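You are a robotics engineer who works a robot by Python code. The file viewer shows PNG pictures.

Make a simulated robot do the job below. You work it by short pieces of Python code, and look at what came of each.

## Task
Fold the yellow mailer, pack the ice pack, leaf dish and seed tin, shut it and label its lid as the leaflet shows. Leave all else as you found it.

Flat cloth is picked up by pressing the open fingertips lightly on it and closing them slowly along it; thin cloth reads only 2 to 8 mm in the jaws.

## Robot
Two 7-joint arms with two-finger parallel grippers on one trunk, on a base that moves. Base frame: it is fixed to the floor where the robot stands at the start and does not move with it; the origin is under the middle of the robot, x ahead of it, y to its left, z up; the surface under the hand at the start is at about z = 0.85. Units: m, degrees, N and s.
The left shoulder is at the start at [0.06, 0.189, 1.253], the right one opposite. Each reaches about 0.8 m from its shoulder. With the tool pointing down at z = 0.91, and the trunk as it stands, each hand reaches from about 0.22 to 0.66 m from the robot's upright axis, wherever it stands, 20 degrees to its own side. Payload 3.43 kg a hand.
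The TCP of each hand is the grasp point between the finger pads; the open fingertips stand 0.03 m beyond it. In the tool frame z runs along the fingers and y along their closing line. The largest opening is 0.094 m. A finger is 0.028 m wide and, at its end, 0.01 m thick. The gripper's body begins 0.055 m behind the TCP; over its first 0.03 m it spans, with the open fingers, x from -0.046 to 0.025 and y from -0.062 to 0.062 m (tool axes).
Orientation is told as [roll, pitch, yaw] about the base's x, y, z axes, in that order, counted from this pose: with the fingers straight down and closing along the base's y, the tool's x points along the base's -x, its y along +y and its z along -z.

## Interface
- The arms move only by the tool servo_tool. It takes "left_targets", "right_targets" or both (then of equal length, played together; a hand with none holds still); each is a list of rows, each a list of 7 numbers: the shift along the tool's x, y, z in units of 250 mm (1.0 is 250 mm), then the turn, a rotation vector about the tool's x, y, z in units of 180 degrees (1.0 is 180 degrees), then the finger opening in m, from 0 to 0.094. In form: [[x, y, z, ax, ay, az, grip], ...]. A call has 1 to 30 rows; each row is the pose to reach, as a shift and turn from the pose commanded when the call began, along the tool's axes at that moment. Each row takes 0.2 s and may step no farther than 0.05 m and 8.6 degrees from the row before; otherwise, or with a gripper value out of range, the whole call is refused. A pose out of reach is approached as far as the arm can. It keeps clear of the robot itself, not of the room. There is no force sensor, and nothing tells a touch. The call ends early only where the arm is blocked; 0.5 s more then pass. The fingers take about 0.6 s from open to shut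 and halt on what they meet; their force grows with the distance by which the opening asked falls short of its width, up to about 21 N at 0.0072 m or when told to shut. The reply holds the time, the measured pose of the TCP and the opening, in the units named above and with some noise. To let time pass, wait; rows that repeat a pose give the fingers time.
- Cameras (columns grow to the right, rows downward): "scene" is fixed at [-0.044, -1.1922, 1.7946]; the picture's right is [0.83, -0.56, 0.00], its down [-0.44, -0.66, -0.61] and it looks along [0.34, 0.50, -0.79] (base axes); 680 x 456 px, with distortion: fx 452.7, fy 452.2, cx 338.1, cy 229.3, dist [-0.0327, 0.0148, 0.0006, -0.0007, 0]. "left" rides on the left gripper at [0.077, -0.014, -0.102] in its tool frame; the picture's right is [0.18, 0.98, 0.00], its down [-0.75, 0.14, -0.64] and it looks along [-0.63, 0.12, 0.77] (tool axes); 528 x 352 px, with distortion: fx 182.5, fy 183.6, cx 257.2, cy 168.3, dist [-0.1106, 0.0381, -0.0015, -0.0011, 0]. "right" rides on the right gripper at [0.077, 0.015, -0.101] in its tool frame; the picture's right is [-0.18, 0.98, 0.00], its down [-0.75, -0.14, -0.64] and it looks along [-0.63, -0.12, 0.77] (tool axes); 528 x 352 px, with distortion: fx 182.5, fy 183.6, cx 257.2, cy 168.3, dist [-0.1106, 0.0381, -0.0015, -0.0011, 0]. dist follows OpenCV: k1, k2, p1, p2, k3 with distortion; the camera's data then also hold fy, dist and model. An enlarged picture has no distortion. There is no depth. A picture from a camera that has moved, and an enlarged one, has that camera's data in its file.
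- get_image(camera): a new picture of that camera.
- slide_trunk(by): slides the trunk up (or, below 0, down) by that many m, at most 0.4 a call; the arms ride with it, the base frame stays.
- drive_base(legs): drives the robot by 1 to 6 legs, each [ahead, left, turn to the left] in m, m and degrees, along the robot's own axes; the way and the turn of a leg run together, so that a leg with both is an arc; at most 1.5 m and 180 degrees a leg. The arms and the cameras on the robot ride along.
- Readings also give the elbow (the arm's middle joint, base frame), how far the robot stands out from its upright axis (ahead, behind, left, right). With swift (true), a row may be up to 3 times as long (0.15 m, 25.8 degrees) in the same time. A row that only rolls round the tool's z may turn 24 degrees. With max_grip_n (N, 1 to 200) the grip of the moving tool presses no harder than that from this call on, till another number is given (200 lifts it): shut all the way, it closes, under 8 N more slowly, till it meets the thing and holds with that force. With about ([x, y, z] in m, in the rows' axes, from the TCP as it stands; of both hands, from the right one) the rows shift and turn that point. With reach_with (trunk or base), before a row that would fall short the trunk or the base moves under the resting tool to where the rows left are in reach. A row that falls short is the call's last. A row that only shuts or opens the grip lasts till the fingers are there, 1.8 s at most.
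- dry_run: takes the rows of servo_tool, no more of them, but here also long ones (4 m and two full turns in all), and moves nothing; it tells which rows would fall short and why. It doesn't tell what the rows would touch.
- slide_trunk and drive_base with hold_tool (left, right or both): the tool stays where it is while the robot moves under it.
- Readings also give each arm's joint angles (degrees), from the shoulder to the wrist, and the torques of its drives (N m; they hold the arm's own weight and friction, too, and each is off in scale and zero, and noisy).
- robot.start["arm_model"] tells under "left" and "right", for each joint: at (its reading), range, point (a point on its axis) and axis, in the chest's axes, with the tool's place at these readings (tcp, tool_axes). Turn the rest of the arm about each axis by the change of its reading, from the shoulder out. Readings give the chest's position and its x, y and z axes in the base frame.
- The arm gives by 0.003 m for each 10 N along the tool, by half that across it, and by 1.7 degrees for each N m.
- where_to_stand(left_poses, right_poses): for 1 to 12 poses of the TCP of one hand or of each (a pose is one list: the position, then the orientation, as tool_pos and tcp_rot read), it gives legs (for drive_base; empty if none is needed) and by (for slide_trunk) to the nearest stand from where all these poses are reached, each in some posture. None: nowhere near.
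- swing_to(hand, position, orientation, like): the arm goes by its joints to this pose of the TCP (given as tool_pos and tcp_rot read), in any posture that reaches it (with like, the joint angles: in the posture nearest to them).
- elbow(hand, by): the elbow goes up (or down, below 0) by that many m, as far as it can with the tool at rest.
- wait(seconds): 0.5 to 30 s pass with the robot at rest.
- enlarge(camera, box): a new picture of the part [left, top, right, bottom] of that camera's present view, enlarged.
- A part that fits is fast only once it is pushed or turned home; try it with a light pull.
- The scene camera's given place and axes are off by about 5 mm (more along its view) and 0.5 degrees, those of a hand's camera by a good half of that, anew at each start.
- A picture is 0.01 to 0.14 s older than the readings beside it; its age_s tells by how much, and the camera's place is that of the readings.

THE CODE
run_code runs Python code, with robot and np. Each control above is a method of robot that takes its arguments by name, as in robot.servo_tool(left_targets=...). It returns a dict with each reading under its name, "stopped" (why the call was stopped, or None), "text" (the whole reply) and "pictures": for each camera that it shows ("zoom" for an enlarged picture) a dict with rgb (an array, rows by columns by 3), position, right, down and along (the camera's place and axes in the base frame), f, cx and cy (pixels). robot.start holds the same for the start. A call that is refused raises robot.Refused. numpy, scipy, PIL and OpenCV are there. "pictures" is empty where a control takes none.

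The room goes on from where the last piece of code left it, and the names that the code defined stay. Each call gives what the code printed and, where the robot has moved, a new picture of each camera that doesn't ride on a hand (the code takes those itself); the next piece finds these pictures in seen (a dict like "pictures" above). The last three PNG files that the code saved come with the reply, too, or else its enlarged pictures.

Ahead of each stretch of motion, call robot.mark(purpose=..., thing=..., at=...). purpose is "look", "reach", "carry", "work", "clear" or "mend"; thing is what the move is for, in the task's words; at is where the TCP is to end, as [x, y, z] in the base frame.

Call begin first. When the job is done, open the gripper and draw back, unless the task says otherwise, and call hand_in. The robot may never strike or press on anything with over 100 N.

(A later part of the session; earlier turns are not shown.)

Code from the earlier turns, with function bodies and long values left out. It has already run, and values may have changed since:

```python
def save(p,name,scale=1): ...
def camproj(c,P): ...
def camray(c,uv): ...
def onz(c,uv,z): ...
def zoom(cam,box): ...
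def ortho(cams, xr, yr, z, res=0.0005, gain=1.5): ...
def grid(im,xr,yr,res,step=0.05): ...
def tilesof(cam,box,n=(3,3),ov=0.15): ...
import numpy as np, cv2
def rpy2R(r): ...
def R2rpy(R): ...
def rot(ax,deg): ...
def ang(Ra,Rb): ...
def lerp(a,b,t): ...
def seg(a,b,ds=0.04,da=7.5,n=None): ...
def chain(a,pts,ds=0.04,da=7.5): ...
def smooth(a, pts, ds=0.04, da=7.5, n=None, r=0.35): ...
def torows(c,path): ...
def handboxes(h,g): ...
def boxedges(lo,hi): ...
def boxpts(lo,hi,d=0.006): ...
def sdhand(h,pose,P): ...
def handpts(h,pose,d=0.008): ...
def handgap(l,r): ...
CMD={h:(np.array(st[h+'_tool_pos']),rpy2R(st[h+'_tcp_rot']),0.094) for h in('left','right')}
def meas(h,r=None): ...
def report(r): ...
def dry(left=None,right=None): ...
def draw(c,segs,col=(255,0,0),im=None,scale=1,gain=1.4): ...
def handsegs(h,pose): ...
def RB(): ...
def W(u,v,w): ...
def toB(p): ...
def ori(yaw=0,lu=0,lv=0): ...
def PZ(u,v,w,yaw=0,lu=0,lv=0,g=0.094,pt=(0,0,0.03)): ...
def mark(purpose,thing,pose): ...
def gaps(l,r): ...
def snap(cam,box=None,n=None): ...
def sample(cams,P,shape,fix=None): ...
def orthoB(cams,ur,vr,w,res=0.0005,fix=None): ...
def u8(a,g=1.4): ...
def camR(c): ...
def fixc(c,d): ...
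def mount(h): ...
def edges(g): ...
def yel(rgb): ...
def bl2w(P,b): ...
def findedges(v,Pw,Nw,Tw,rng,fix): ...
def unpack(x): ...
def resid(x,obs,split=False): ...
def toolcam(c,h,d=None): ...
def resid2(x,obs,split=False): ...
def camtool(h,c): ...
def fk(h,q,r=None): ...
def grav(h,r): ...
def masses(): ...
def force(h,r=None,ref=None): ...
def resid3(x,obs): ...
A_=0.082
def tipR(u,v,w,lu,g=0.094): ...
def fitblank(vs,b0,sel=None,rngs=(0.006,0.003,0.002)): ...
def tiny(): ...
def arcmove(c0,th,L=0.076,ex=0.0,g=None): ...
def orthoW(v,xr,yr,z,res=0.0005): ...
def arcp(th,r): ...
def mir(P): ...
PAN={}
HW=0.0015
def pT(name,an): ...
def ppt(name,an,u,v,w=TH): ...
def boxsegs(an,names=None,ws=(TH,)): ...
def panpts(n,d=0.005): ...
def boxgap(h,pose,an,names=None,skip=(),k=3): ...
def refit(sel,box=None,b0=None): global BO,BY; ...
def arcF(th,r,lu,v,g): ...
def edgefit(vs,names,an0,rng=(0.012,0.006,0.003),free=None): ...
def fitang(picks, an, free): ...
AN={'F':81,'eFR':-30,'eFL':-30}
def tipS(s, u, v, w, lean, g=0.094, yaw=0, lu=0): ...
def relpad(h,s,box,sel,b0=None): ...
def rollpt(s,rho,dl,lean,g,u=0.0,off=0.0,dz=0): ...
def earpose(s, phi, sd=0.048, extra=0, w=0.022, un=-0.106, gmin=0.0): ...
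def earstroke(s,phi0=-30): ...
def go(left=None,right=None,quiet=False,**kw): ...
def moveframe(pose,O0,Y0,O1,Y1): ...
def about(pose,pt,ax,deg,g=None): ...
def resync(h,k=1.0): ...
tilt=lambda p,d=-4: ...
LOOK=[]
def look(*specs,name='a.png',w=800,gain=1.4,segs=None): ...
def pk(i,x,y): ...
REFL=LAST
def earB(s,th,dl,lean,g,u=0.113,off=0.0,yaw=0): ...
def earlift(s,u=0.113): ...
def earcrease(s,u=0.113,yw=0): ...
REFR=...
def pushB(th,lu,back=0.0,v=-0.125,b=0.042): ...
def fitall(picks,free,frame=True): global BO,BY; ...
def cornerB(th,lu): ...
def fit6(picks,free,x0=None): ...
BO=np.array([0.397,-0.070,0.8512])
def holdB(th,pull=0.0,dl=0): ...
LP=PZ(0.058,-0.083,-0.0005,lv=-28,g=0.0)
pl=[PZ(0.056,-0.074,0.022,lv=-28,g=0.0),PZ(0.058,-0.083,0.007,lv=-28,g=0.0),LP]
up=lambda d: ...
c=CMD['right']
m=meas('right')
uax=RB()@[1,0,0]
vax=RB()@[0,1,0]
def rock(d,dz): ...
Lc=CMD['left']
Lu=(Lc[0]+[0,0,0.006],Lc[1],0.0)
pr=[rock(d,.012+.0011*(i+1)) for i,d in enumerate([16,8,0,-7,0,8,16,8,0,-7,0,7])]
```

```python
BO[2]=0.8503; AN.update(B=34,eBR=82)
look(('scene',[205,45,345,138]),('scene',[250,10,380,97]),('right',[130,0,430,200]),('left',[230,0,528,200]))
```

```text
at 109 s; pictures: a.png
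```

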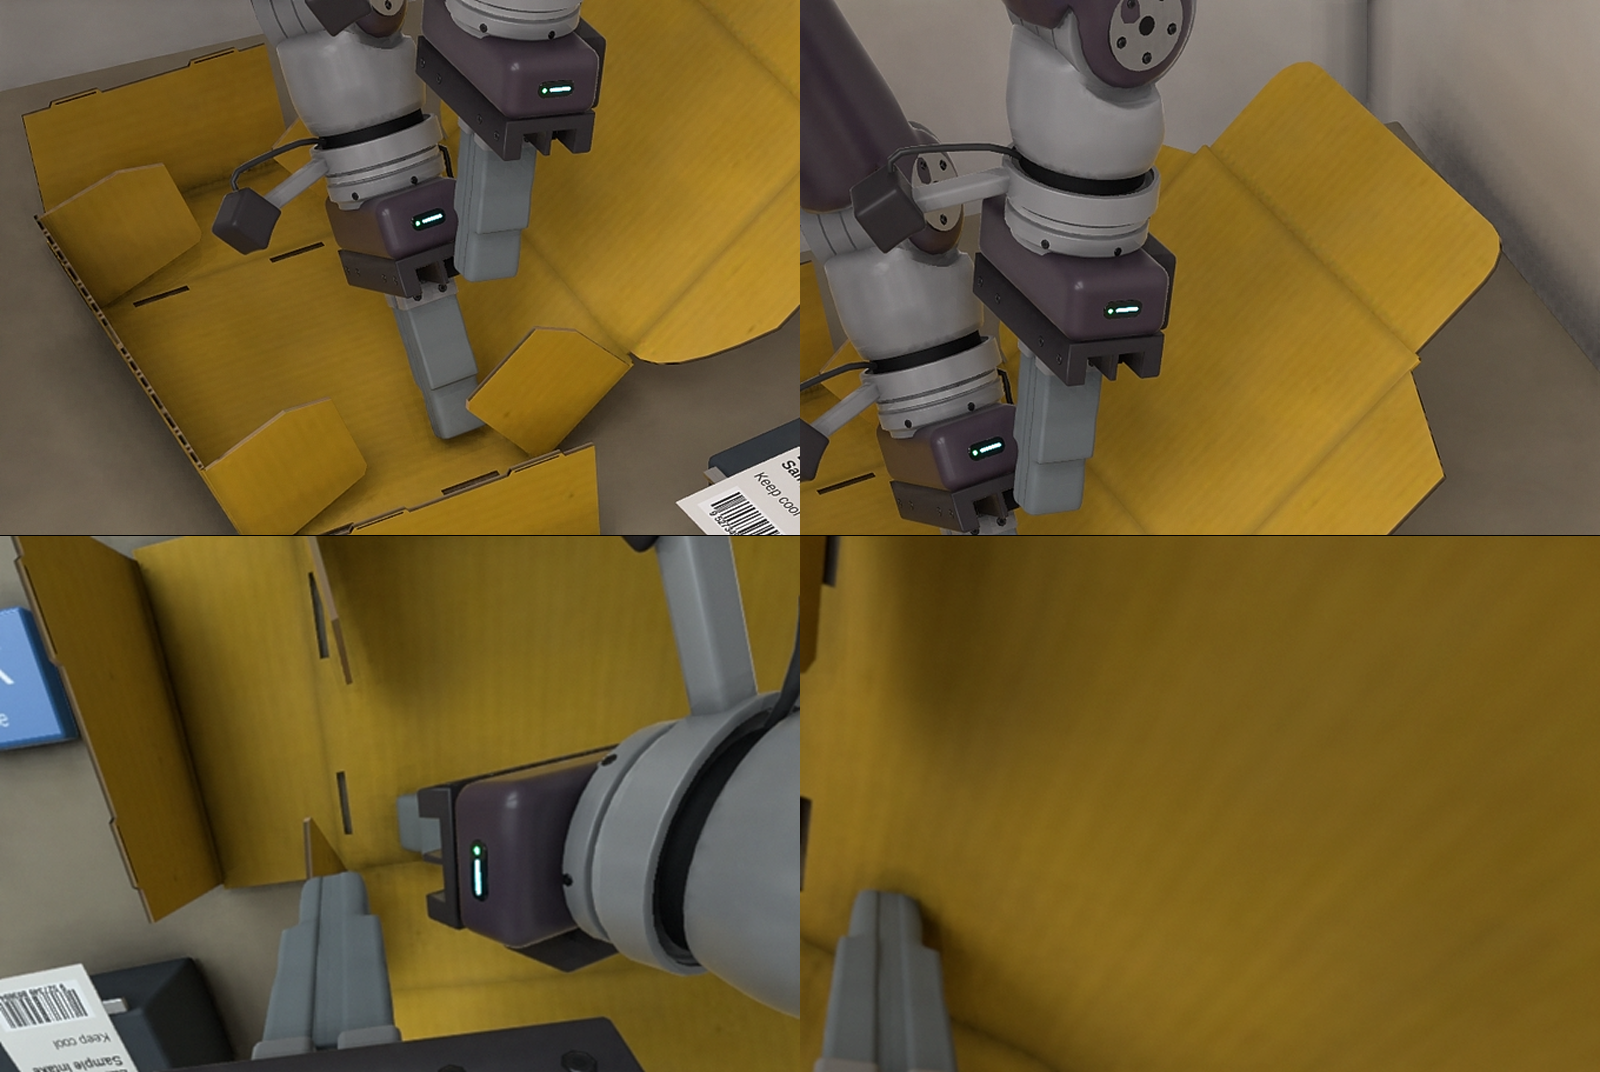

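```python
fitall([pk(0,135,304)+('base',(-.060,.119,.003)),pk(0,188,289)+('base',(-.0263,.119,.003)),pk(0,271,260)+('base',(.0263,.119,.003)),pk(0,322,245)+('base',(.060,.119,.003)),pk(0,443,491)+('base',(.0263,-.119,.003)),
 pk(0,630,361)+('B',(.157,-.1235,.0015)),pk(0,575,329)+('eBR',(.1527,-.174,.0015)),pk(0,534,328)+('eBR',(.140,-.1994,.0015)),pk(0,468,402)+('eBR',(.0885,-.1994,.0015)),pk(1,1418,359)+('lid',(.3175,-.1155,.003)),pk(1,1209,146)+('lid',(.3175,.1155,.003)),
 pk(0,274,162)+('eBL',(.0885,.1994,.0015)),pk(0,207,467)+('F',(-.158,-.1235,.0015)),pk(0,284,411)+('eFR',(-.1527,-.174,.0015)),pk(0,329,399)+('eFR',(-.140,-.1994,.0015)),pk(0,118,173)+('eFL',(-.1527,.174,.0015)),pk(0,163,164)+('eFL',(-.140,.1994,.0015))],['B','lid','eBR','eBL','F','eFR','eFL'])
def gripL(th,lu,g,v=0.1235,a=0.044,b=0.046):
    # the pinch centre rides on the ear; the tips are 14 mm deeper
    p=ppt('eBL',dict(AN,B=th,eBL=90),0.082+a,0.1225+b,0.0015); return PZ(p[0],v,p[2],lu=lu,g=g,pt=(0,0,0.014))
B0=AN['B']; G0_=gripL(B0,-6,0.04,v=0.126)
c=CMD['left']; pre=(G0_[0]-G0_[1][:,2]*0.07,G0_[1],0.04)
pl=smooth(c,[(c[0]-c[1][:,2]*0.06,c[1],0.0),PZ(0.065,0.06,0.125,lv=-8,g=0.03),pre,G0_],ds=0.035)
RHP=PZ(0.0,-0.06,0.012,g=0.03)
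pr=[CMD['right']]*2+smooth(CMD['right'],[PZ(0.01,-0.09,0.125,g=0.02),RHP],ds=0.028)+[PZ(0.0,-0.06,0.003,g=0.03),PZ(0.0,-0.06,-0.002,g=0.03)]
print(len(pl),len(pr),gaps(pl,pr),[boxgap('left',p,AN,['eBL','eBR','eFL','lid','B','iL','wL'],k=1)[0][0] for p in pl],[boxgap('right',p,AN,['eBR','eFR','F'],k=1)[0][0] for p in pr]); print(dry(pl,pr)); tiny()
```

```text
frame [ 0.4022 -0.0711  0.8503] -4.0 {'B': 37.7, 'lid': -3.8, 'eBR': 83.4, 'eBL': 93.9, 'F': 75.6, 'eFR': 104.2, 'eFL': 84.6} res mm [-1.1  0.2 -0.5 -1.4 -0.5 -0.4  0.2 -1.7  0.7  0.2  0.8  1.  -0.1  0.5
 -0.9  0.4 -0.5  0.4  2.5  0.7 -2.8 -0.6  1.9 -1.   0.   1.2  0.4 -0.1
  0.4 -1.3 -0.6 -0.6  0.3  0.5]
10 12 (np.float64(0.027), 'body2', 1) [19.5, 42.8, 58.5, 70.9, 58.1, 30.0, 22.3, 11.0, 9.8, 9.8] [28.7, 28.7, 32.1, 44.9, 48.3, 26.1, 14.8, 11.2, 10.6, 12.2, 11.2, 6.3]
every row is in reach
at 109 s; pictures: scene, t.png
```

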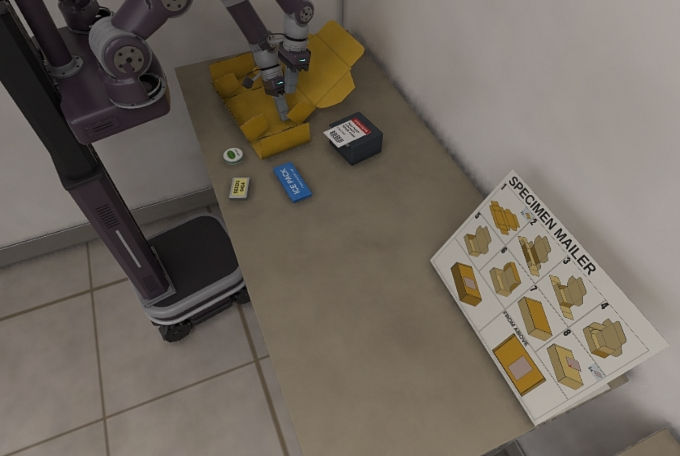

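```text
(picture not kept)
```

```python
G0_=gripL(B0,-6,0.04,v=0.1225); pre=(G0_[0]-G0_[1][:,2]*0.07,G0_[1],0.04)
pl=smooth(c,[(c[0]-c[1][:,2]*0.06,c[1],0.0),PZ(0.065,0.06,0.125,lv=-8,g=0.03),pre,G0_],ds=0.035)
RHP=PZ(0.012,-0.04,0.012,g=0.03)
pr=[CMD['right']]*2+smooth(CMD['right'],[PZ(0.015,-0.07,0.125,g=0.02),RHP],ds=0.028)+[PZ(0.012,-0.04,0.003,g=0.03),PZ(0.012,-0.04,-0.002,g=0.03)]
print(len(pl),len(pr),gaps(pl,pr),[boxgap('right',p,AN,['eBR','eFR','F'],k=1)[0][0] for p in pr])
mark('reach','yellow mailer back left ear',G0_); go(pl,pr)
look(('left',[130,0,430,200]),('scene',[205,30,345,123]),segs=boxsegs(AN,['base','eBL','B']))
```

```text
10 12 (np.float64(0.0247), 'body', 3) [28.7, 28.7, 32.6, 46.9, 54.9, 37.9, 32.8, 32.7, 33.3, 26.8, 20.6, 18.2]
t 111.9 stopped None
  left [0.5011 0.0463 0.9289] [0.0, 6.0, -4.0] gap 0.0402 | meas-cmd mm [ 0.4  1.5 -0.1] deg 0.0 
     q [-17.5, 68.0, -0.8, 80.1, 2.2, 38.6, 11.8] tau [0.71, -15.13, -10.57, -3.1, 0.09, 0.17, 0.1]
  right [ 0.4112 -0.1122  0.8827] [-0.2, 0.0, -4.1] gap 0.0298 | meas-cmd mm [-0.2 -0.3  4.4] deg 0.2 
     q [-12.5, 60.4, 8.9, 105.4, -1.9, 5.1, 18.4] tau [-0.64, -9.62, -5.16, -1.88, 0.02, -0.81, 0.12]
at 112 s; pictures: scene, a.png
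```

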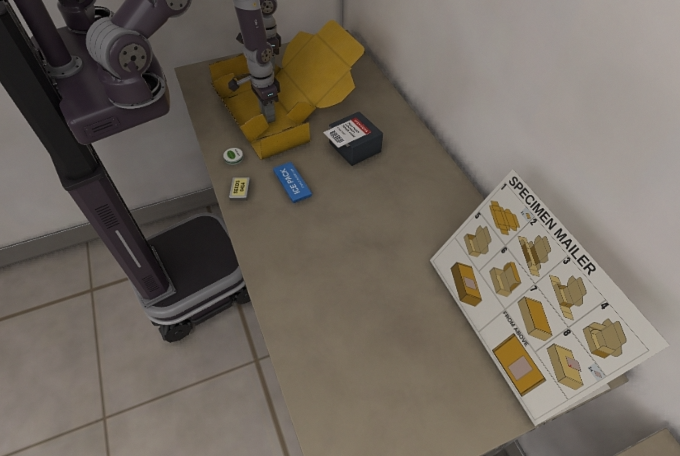

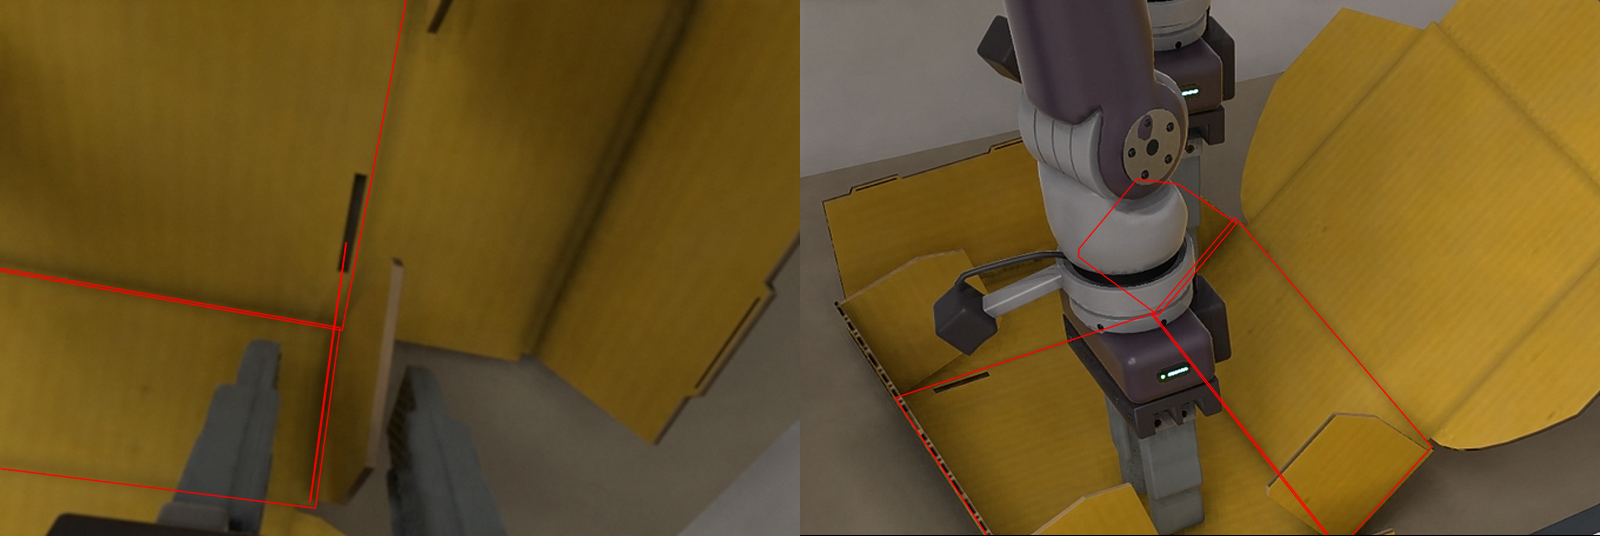

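```python
cl=gripL(B0,-6,0.0,v=0.1225)
K=[(B0+3,-3),(B0+9,3),(B0+16,10),(B0+23,17),(B0+30,23),(B0+37,27),(B0+43,29),(B0+48,30),(89,30),(90.5,30)]
pl=[cl]+[gripL(t,l,0.0,v=0.1225) for t,l in K]
print([boxgap('left',p,dict(AN,B=t),['eFL','F','lid','wL','iL'],k=1)[0][0] for p,(t,l) in zip(pl[1:],K)],gaps(pl,[CMD['right']]),dry(pl))
mark('work','yellow mailer back wall',pl[-1]); go(pl,max_grip_n=11)
print(force('left',ref=REFL))
AN.update(B=89,eBL=90)
look(('left',[130,0,430,200]),('scene',[205,30,345,123]),('right',[60,0,460,267]),('scene',[225,85,335,158]),segs=boxsegs(AN,['base','eBL','eBR','B']))
```

```text
[40.3, 40.3, 40.3, 40.3, 36.3, 24.8, 15.6, 10.8, 9.8, 9.3] (np.float64(0.0625), 'body', 3) every row is in reach
t 116.2 stopped None
  left [0.4393 0.0482 0.9096] [-0.3, -30.4, -3.6] gap 0.0066 | meas-cmd mm [ 0.  -0.9  2.1] deg 0.5 
     q [-25.7, 11.9, 96.8, 49.3, -121.2, 12.6, 141.1] tau [-1.8, -6.32, -6.45, -0.6, -0.24, -1.16, -0.06]
  right [ 0.4111 -0.1119  0.8827] [-0.2, 0.0, -4.0] gap 0.0295 | meas-cmd mm [-0.3 -0.   4.4] deg 0.2 
     q [-12.4, 64.9, 0.3, 110.1, -2.1, 4.5, 18.5] tau [-0.97, -9.57, -5.41, -1.86, 0.01, -0.82, 0.15]
[-2.   5.3 12.6]
at 116 s; pictures: scene, a.png
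```

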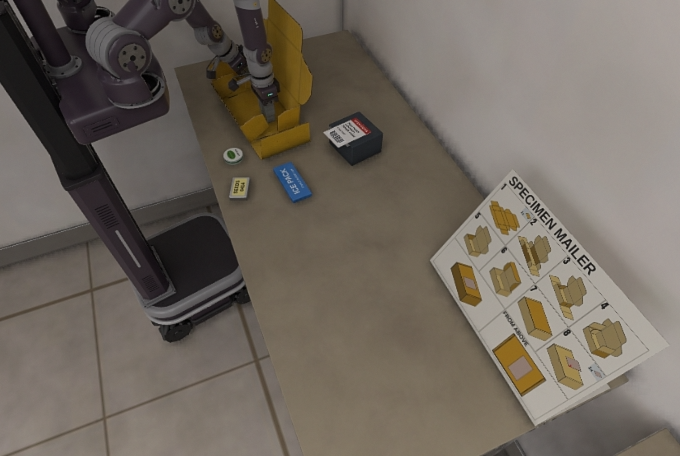

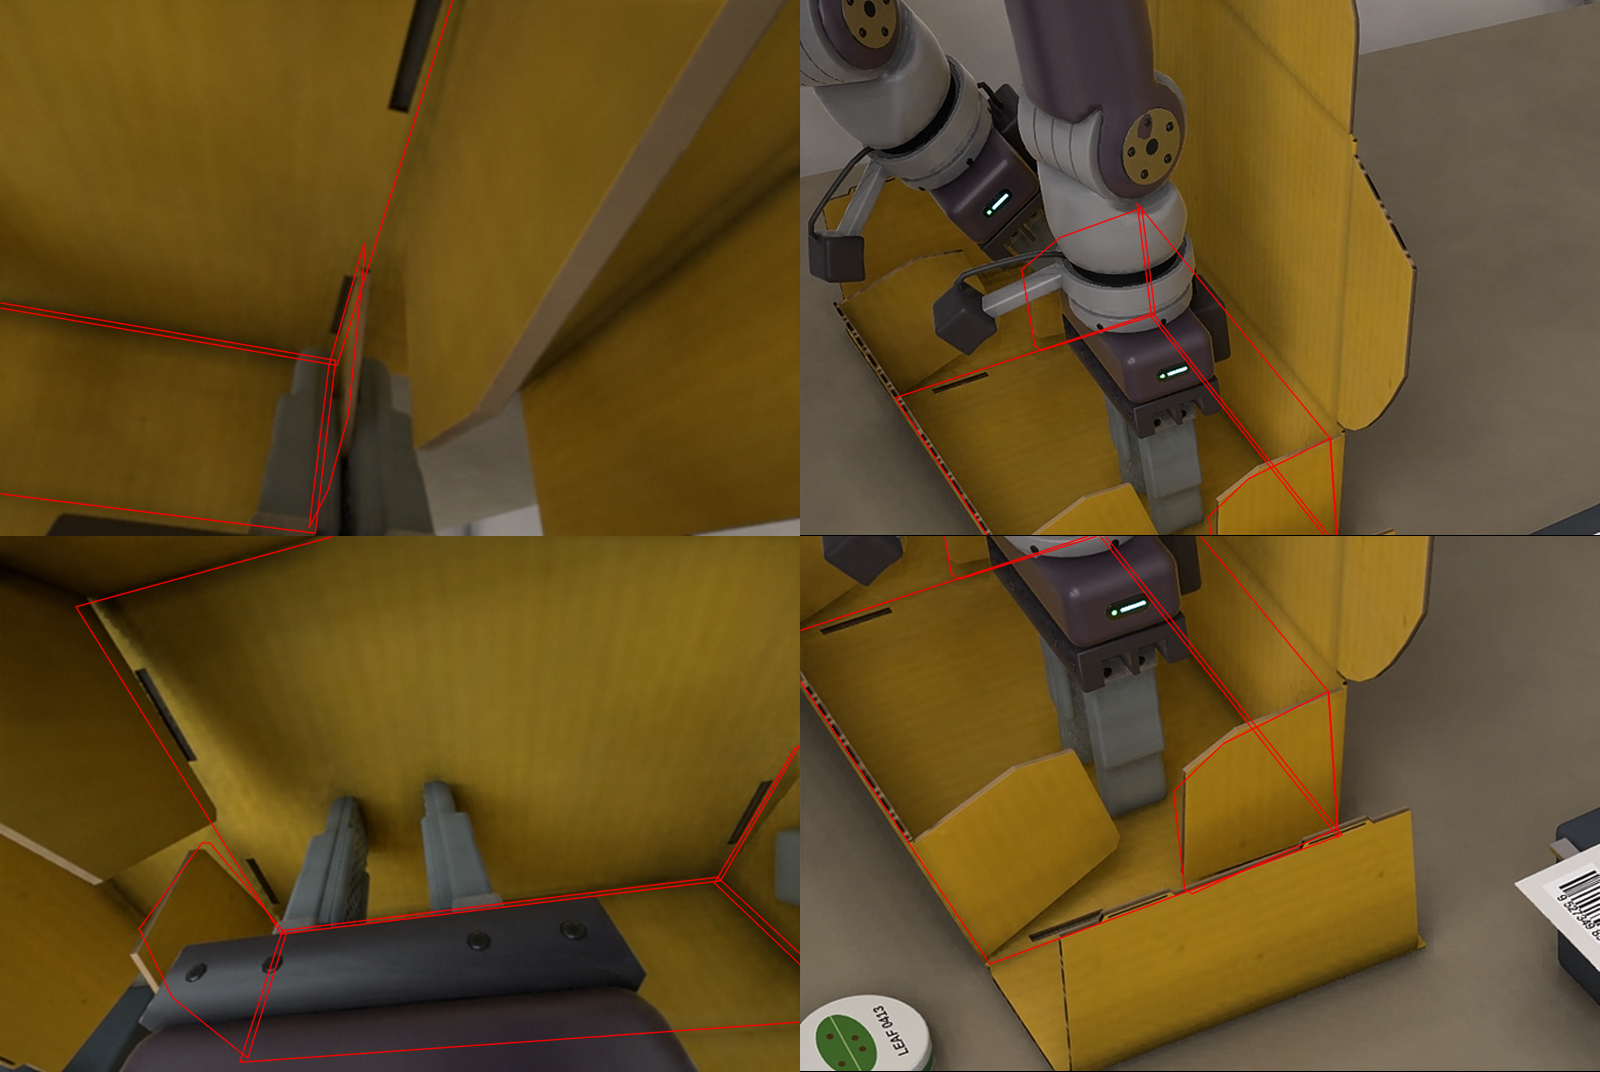

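```python
AN.update(B=84)
fitall([pk(3,822,630)+('base',(-.060,.119,.003)),pk(3,890,610)+('base',(-.0263,.119,.003)),pk(3,1031,938)+('base',(-.060,-.119,.003)),pk(3,1423,945)+('oR',(.0825,-.2028,.003)),pk(3,1345,686)+('B',(.157,-.1235,.0015)),pk(3,1236,729)+('eBR',(.1527,-.174,.0015)),pk(3,1184,770)+('eBR',(.140,-.1994,.0015)),
 pk(2,140,671)+('base',(-.060,-.119,.003)),pk(2,192,759)+('base',(-.0263,-.119,.003)),pk(2,250,860)+('base',(.0263,-.119,.003)),pk(2,767,781)+('base',(.0263,.119,.003)),pk(2,134,952)+('eBR',(.140,-.1994,.0015)),pk(2,98,880)+('eFR',(-.140,-.1994,.0015)),pk(3,1015,767)+('eFR',(-.1527,-.174,.0015)),pk(3,917,843)+('F',(-.158,-.1235,.0015)),pk(1,1355,133)+('lid',(.3175,-.1155,.003))],['B','eBR','eFR','F','lid'])
dB=90.5-AN['B']; c=CMD['left']; hp=W(A_,0,HW); vax=RB()@[0,1,0]
def more(d,back):
    p=about(c,hp,vax,-d); return about(p,p[0]+p[1]@[0,0,0.014],vax,back)
pl=[more(dB*0.5,dB*0.3),more(dB,dB*0.65)]
print(boxgap('left',pl[-1],dict(AN,B=90),['eFL','F','lid','wL','iL']))
mark('work','yellow mailer back wall',pl[-1]); go(pl)
print(force('left',ref=REFL))
AN.update(B=89)
look(('left',[130,0,430,200]),('scene',[225,85,335,158]),segs=boxsegs(AN,['base','eBL','eBR','B']))
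```

```text
frame [ 0.4007 -0.0698  0.8503] -4.04 {'B': 82.9, 'eBR': 83.3, 'eFR': 100.9, 'F': 75.3, 'lid': -1.7} res mm [-1.9  0.2 -1.4 -1.1 -1.5 -0.3 -0.3 -2.1 -0.7  0.3  0.3 -0.2 -0.5  1.1
 -1.3  1.2 -0.4  2.5 -0.6  0.7 -0.4  1.   0.4  1.6  0.4  2.3 -0.7  1.1
 -3.1 -1.   0.2  4.6]
[(1.2, 'F', 'cam'), (3.6, 'eFL', 'cam'), (41.2, 'iL', 'body')]
t 116.8 stopped None
  left [0.4327 0.0495 0.9035] [-0.3, -33.0, -3.7] gap 0.0069 | meas-cmd mm [-0.7  0.   2.6] deg 0.4 
     q [-26.6, 13.8, 96.9, 50.8, -135.0, 17.2, 155.9] tau [-0.41, -6.8, -6.62, -0.48, -0.19, -0.72, 0.01]
  right [ 0.4111 -0.1119  0.8827] [-0.2, -0.1, -4.0] gap 0.0295 | meas-cmd mm [-0.3 -0.   4.4] deg 0.2 
     q [-12.5, 65.4, 0.4, 109.8, -2.2, 4.3, 18.6] tau [-0.72, -10.34, -5.23, -1.44, 0.09, -0.69, 0.05]
[-1.7  2.6 10.1]
at 117 s; pictures: scene, a.png
```

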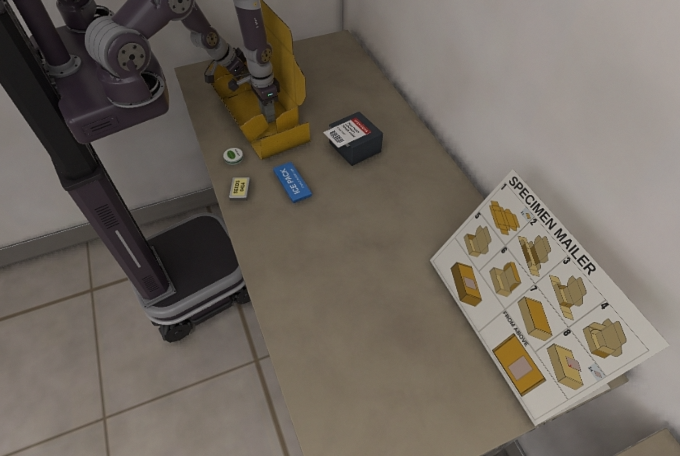

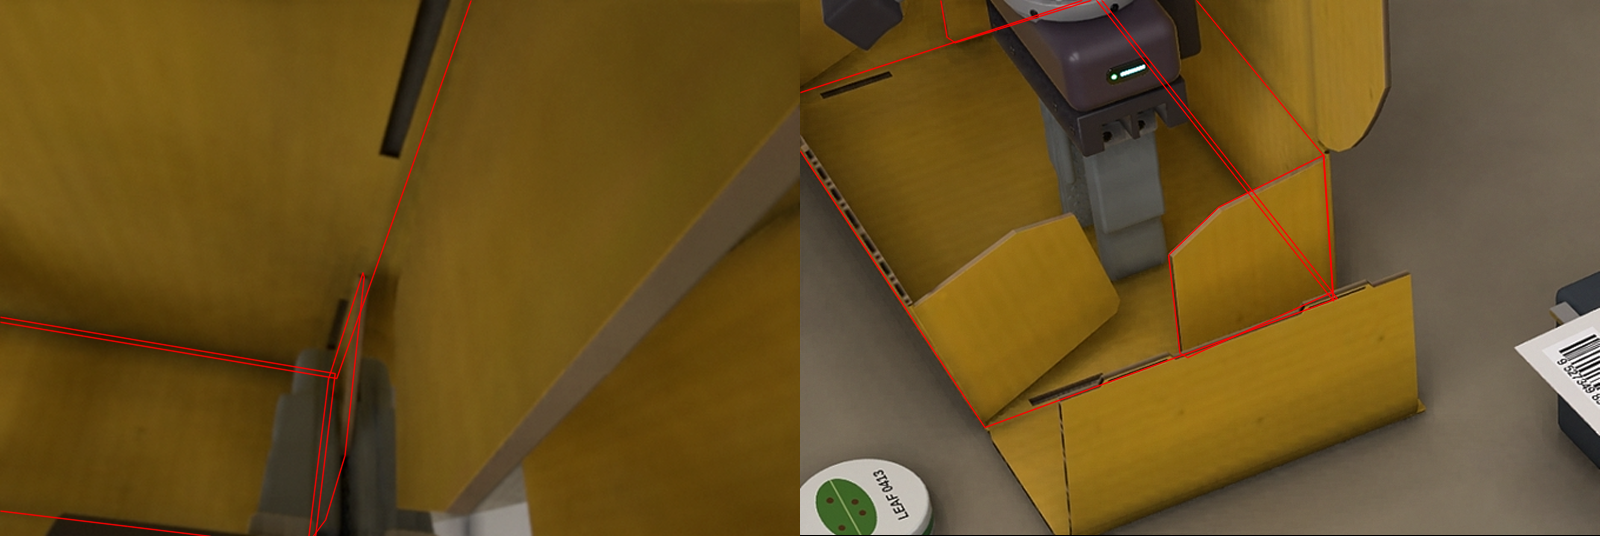

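```python
BO[2]=0.8503
c=CMD['right']
pe=smooth(c,[PZ(-0.012,-0.06,0.045,g=0.0),PZ(-0.033,-0.09,0.042,g=0.0),PZ(-0.043,-0.138,0.042,g=0.0)],ds=0.022); pe+=[pe[-1]]*2
def outer(v,w,lean,g,u=0.015): return tipS(-1,u,v,w,lean,g)
hov=outer(-0.2175,0.012,10,0.045)
ap=smooth(pe[-1],[PZ(-0.03,-0.122,0.075,g=0.0),PZ(-0.01,-0.15,0.125,lv=4,g=0.02),outer(-0.2215,0.115,8,0.045),hov],ds=0.035)
print([boxgap('right',p,AN,['eFR','eBR','F','iR','lid','wR'],k=1)[0] for p in pe[:4]+ap],gaps([CMD['left']],pe+ap)); print(dry(right=pe+ap))
```

```text
[(20.5, 'eFR', 'body'), (30.8, 'eFR', 'body'), (30.6, 'eFR', 'f-b'), (18.6, 'eFR', 'f-b'), (2.5, 'eFR', 'f+b'), (3.4, 'eFR', 'f+t'), (31.5, 'eFR', 'f+t'), (44.1, 'wR', 'motor'), (30.7, 'wR', 'motor'), (12.1, 'iR', 'f-t'), (10.1, 'iR', 'f-t'), (8.9, 'iR', 'f-t'), (8.4, 'iR', 'f-t')] (np.float64(0.0658), 'body', 0)
every row is in reach
at 117 s; pictures: scene
```

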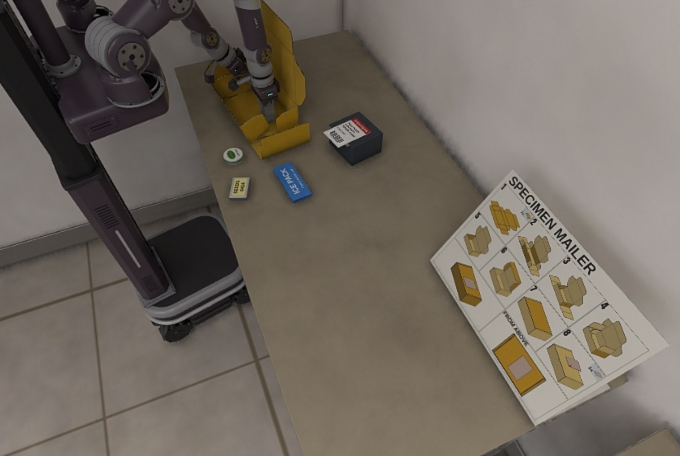

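```python
import inspect
look(('scene',None),('scene',[205,30,345,123]),('left',None),('right',None))
for p in pe+ap:
    tip=p[0]+p[1][:,2]*0.03
    print(toB(tip).round(4), (RB().T@p[1][:,2]).round(2), round(p[2],3))
print(CMD['right'][0],CMD['left'][0])
```

```text
[ 0.0091 -0.0445  0.0062] [ 0.  0. -1.] 0.025
[ 0.0002 -0.0511  0.0227] [ 0.  0. -1.] 0.014
[-0.0094 -0.0588  0.0382] [ 0.  0. -1.] 0.004
[-0.021  -0.0729  0.0437] [ 0.  0. -1.] 0.0
[-0.0313 -0.0898  0.0423] [ 0.  0. -1.] 0.0
[-0.0369 -0.1088  0.042 ] [ 0.  0. -1.] 0.0
[-0.041  -0.1283  0.042 ] [ 0.  0. -1.] 0.0
[-0.043 -0.138  0.042] [ 0.  0. -1.] 0.0
[-0.043 -0.138  0.042] [ 0.  0. -1.] 0.0
[-0.043 -0.138  0.042] [ 0.  0. -1.] 0.0
[-0.0379 -0.1317  0.055 ] [ 0.  0. -1.] 0.0
[-0.0271 -0.1272  0.0823] [ 0.    0.01 -1.  ] 0.003
[-0.017  -0.1403  0.1076] [ 0.    0.05 -1.  ] 0.013
[-0.0044 -0.1612  0.1228] [ 0.    0.09 -1.  ] 0.026
[ 0.0089 -0.1872  0.1188] [ 0.    0.12 -0.99] 0.039
[ 0.0148 -0.1978  0.0925] [ 0.    0.15 -0.99] 0.045
[ 0.015  -0.1971  0.0618] [-0.    0.16 -0.99] 0.045
[ 0.015  -0.1959  0.0312] [-0.    0.17 -0.99] 0.045
[ 0.015  -0.1953  0.0159] [-0.    0.17 -0.98] 0.045
[ 0.4113724 -0.1118709  0.8783   ] [0.43338239 0.0494903  0.90086622]
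at 117 s; pictures: a.png
```

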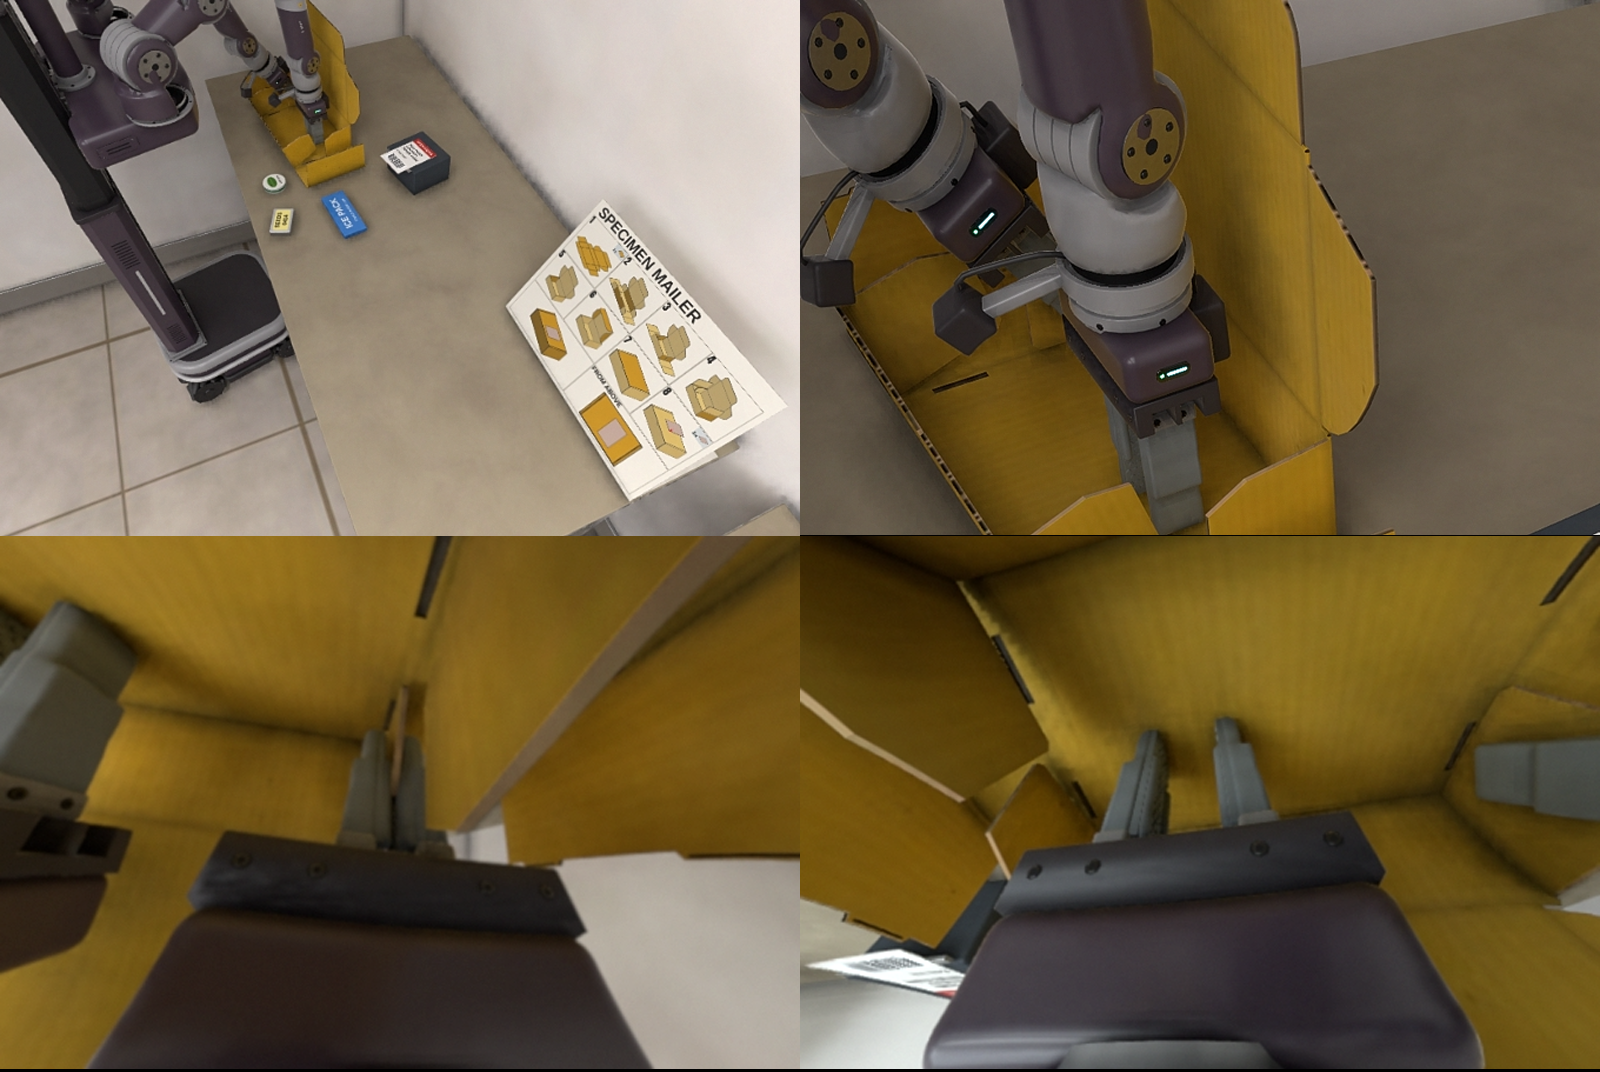

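```python
mark('work','yellow mailer: front right ear',pe[-1])
r=go(right=pe)
print(force('right',ref=REFR),force('left',ref=REFL))
look(('scene',[225,85,375,195]),('scene',[205,30,345,123]),('left',None),('right',None))
```

```text
t 118.9 stopped None
  left [0.4333 0.0483 0.9032] [-0.2, -32.7, -3.7] gap 0.0068 | meas-cmd mm [-0.1 -1.2  2.3] deg 0.3 
     q [-26.8, 13.8, 96.6, 51.1, -134.8, 17.1, 155.8] tau [-0.38, -6.84, -7.05, -1.37, -0.16, -0.43, -0.01]
  right [ 0.3488 -0.2043  0.922 ] [0.0, -0.2, -3.8] gap 0.0001 | meas-cmd mm [ 0.7  0.1 -0.3] deg 0.3 
     q [2.9, 52.7, 7.9, 125.6, 0.2, -6.4, 0.8] tau [-0.29, -11.32, -6.5, -0.75, -0.1, -0.07, 0.04]
[-0.6 -1.4  2.9] [-5.5  3.2 13.6]
at 119 s; pictures: scene, a.png
```

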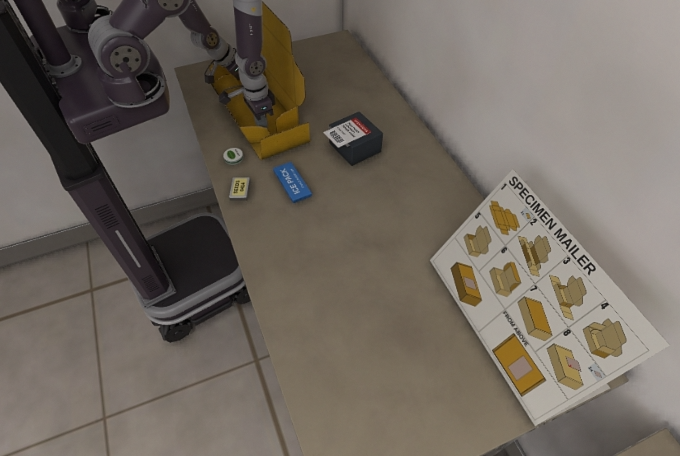

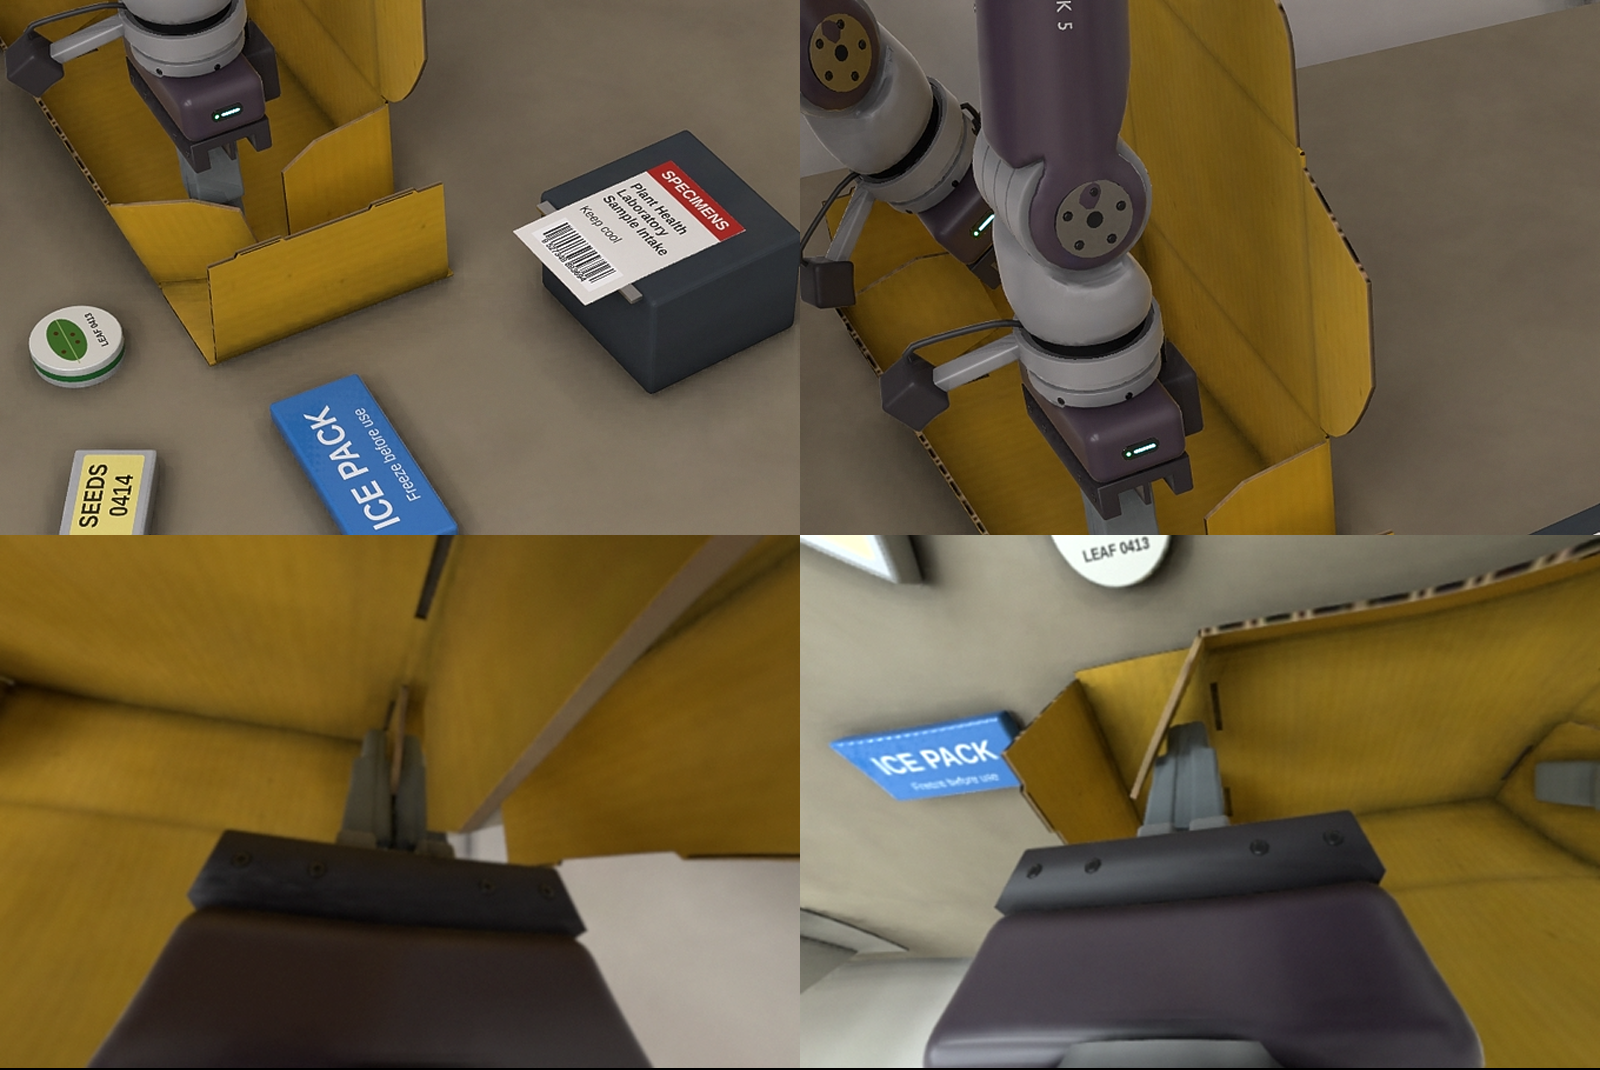

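```python
mark('reach','yellow mailer: right side wall',ap[-1])
r=go(right=ap[:3])
look(('scene',[225,85,335,158]),('right',None),segs=boxsegs(AN,['F','eFR','eBR','base','oR','iR']))
```

```text
t 121.0 stopped None
  left [0.4331 0.048  0.9029] [-0.1, -32.6, -3.8] gap 0.0068 | meas-cmd mm [-0.3 -1.5  2. ] deg 0.2 
     q [-26.8, 13.9, 96.6, 51.1, -134.9, 17.1, 155.8] tau [-0.03, -7.24, -7.12, -1.5, -0.07, -0.32, 0.07]
  right [ 0.3725 -0.2089  0.986 ] [2.2, -0.4, -4.0] gap 0.0131 | meas-cmd mm [-1.3  1.  -1.9] deg 0.6 
     q [5.2, 39.7, 8.9, 124.4, 19.6, 7.0, -20.6] tau [0.14, -11.58, -7.32, -1.65, -0.12, -0.11, 0.11]
at 121 s; pictures: scene, a.png
```

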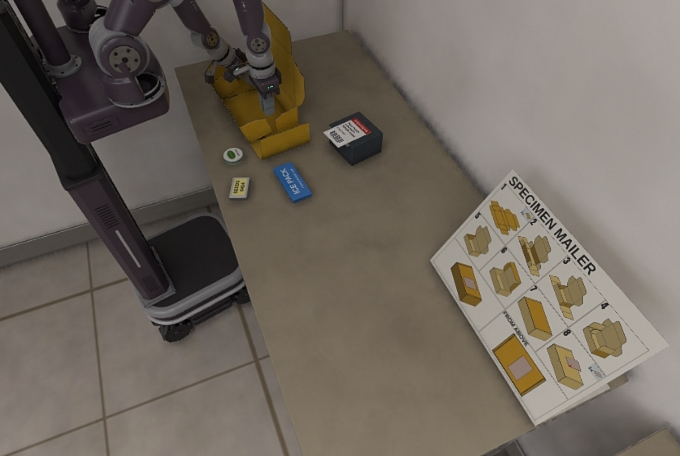

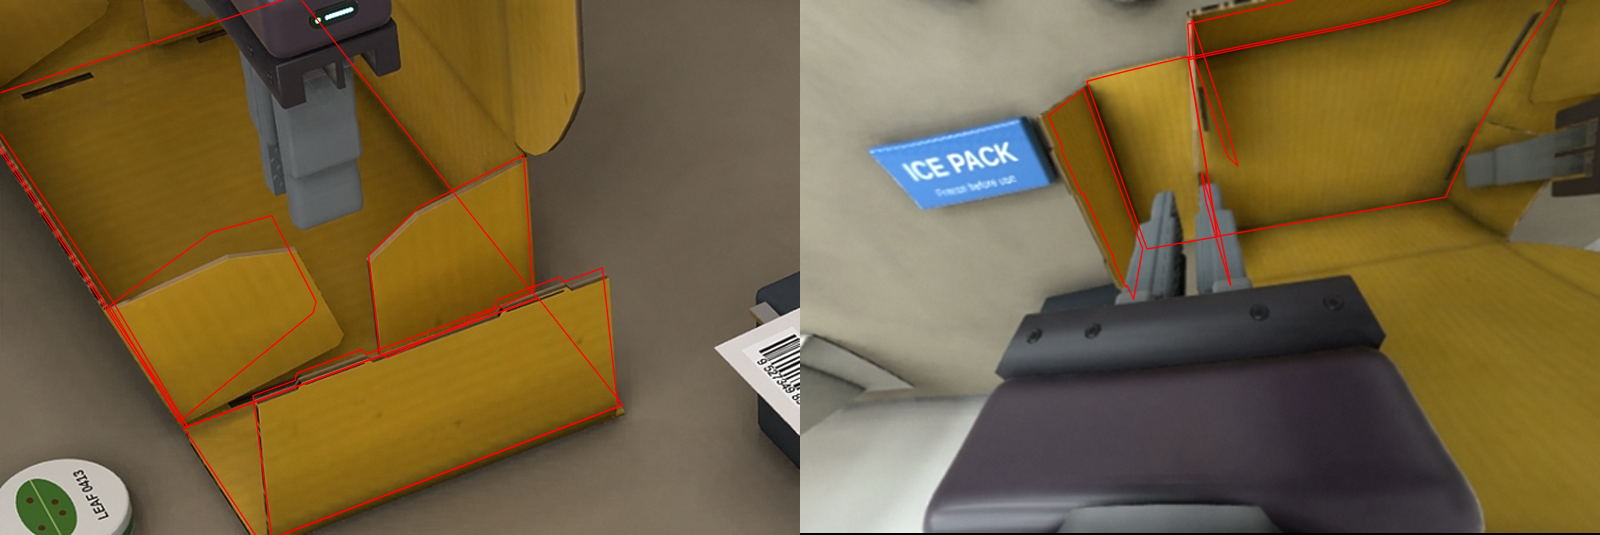

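```python
for k,v in PAN.items(): print(k,v)
for a in (80,85,90):
    A=dict(AN); A['eFR']=a
    c,sc,off=LOOK[0]
    print(a,[ (camproj(c,np.array(s[0]))[0]*sc).round() for s in boxsegs(A,['eFR'])])
```

```text
base (None, None, None, [(-0.082, -0.1246), (-0.082, 0.1246), (0.082, 0.1246), (0.082, -0.1246)])
F ('base', (-0.082, 0), (0, 1), [(-0.082, -0.1235), (-0.158, -0.1235), (-0.158, 0.1235), (-0.082, 0.1235)])
B ('base', (0.082, 0), (0, -1), [(0.082, -0.1235), (0.158, -0.1235), (0.158, 0.1235), (0.082, 0.1235)])
lid ('B', (0.1585, 0), (0, -1), [(0.1585, -0.1155), (0.3175, -0.1155), (0.3175, 0.1155), (0.1585, 0.1155)])
T ('lid', (0.3172, 0), (0, -1), [(0.3172, -0.1097), (0.366, -0.1097), (0.382, -0.103), (0.3883, -0.088), (0.3883, 0.088), (0.382, 0.103), (0.366, 0.1097), (0.3172, 0.1097)])
eFL ('F', (0, 0.1225), (1, 0), [(-0.0845, 0.1225), (-0.0845, 0.196), (-0.0885, 0.1994), (-0.14, 0.1994), (-0.1527, 0.174), (-0.156, 0.1225)])
eBL ('B', (0, 0.1225), (1, 0), [(0.0845, 0.1225), (0.0845, 0.196), (0.0885, 0.1994), (0.14, 0.1994), (0.1527, 0.174), (0.156, 0.1225)])
oL ('base', (0, 0.1246), (1, 0), [(-0.0825, 0.1246), (-0.0825, 0.2028), (0.0825, 0.2028), (0.0825, 0.1246)])
sL ('oL', (0, 0.2028), (1, 0), [(-0.0785, 0.2028), (-0.0785, 0.2098), (0.0785, 0.2098), (0.0785, 0.2028)])
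iL ('sL', (0, 0.2098), (1, 0), [(-0.0785, 0.2098), (-0.0757, 0.2839), (-0.058, 0.2839), (-0.057, 0.287), (-0.029, 0.287), (-0.028, 0.2839), (0.028, 0.2839), (0.029, 0.287), (0.057, 0.287), (0.058, 0.2839), (0.0757, 0.2839), (0.0785, 0.2098)])
wL ('lid', (0, 0.1145), (1, 0), [(0.162, 0.1145), (0.1645, 0.126), (0.172, 0.139), (0.186, 0.154), (0.205, 0.168), (0.23, 0.182), (0.287, 0.182), (0.311, 0.1145)])
eFR ('F', (0, -0.1225), (-1, 0), [(-0.0845, -0.1225), (-0.0845, -0.196), (-0.0885, -0.1994), (-0.14, -0.1994), (-0.1527, -0.174), (-0.156, -0.1225)])
eBR ('B', (0, -0.1225), (-1, 0), [(0.0845, -0.1225), (0.0845, -0.196), (0.0885, -0.1994), (0.14, -0.1994), (0.1527, -0.174), (0.156, -0.1225)])
oR ('base', (0, -0.1246), (-1, 0), [(-0.0825, -0.1246), (-0.0825, -0.2028), (0.0825, -0.2028), (0.0825, -0.1246)])
sR ('oR', (0, -0.2028), (-1, 0), [(-0.0785, -0.2028), (-0.0785, -0.2098), (0.0785, -0.2098), (0.0785, -0.2028)])
iR ('sR', (0, -0.2098), (-1, 0), [(-0.0785, -0.2098), (-0.0757, -0.2839), (-0.058, -0.2839), (-0.057, -0.287), (-0.029, -0.287), (-0.028, -0.2839), (0.028, -0.2839), (0.029, -0.287), (0.057, -0.287), (0.058, -0.2839), (0.0757, -0.2839), (0.0785, -0.2098)])
wR ('lid', (0, -0.1145), (-1, 0), [(0.162, -0.1145), (0.1645, -0.126), (0.172, -0.139), (0.186, -0.154), (0.205, -0.168), (0.23, -0.182), (0.287, -0.182), (0.311, -0.1145)])
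80 [array([180., 420.]), array([341., 348.]), array([345., 338.]), array([301., 253.]), array([232., 257.]), array([110., 304.])]
85 [array([179., 421.]), array([336., 338.]), array([340., 328.]), array([296., 243.]), array([228., 250.]), array([110., 304.])]
90 [array([179., 421.]), array([330., 329.]), array([333., 319.]), array([289., 233.]), array([224., 244.]), array([110., 305.])]
at 121 s; pictures: none, as the robot has not moved
```

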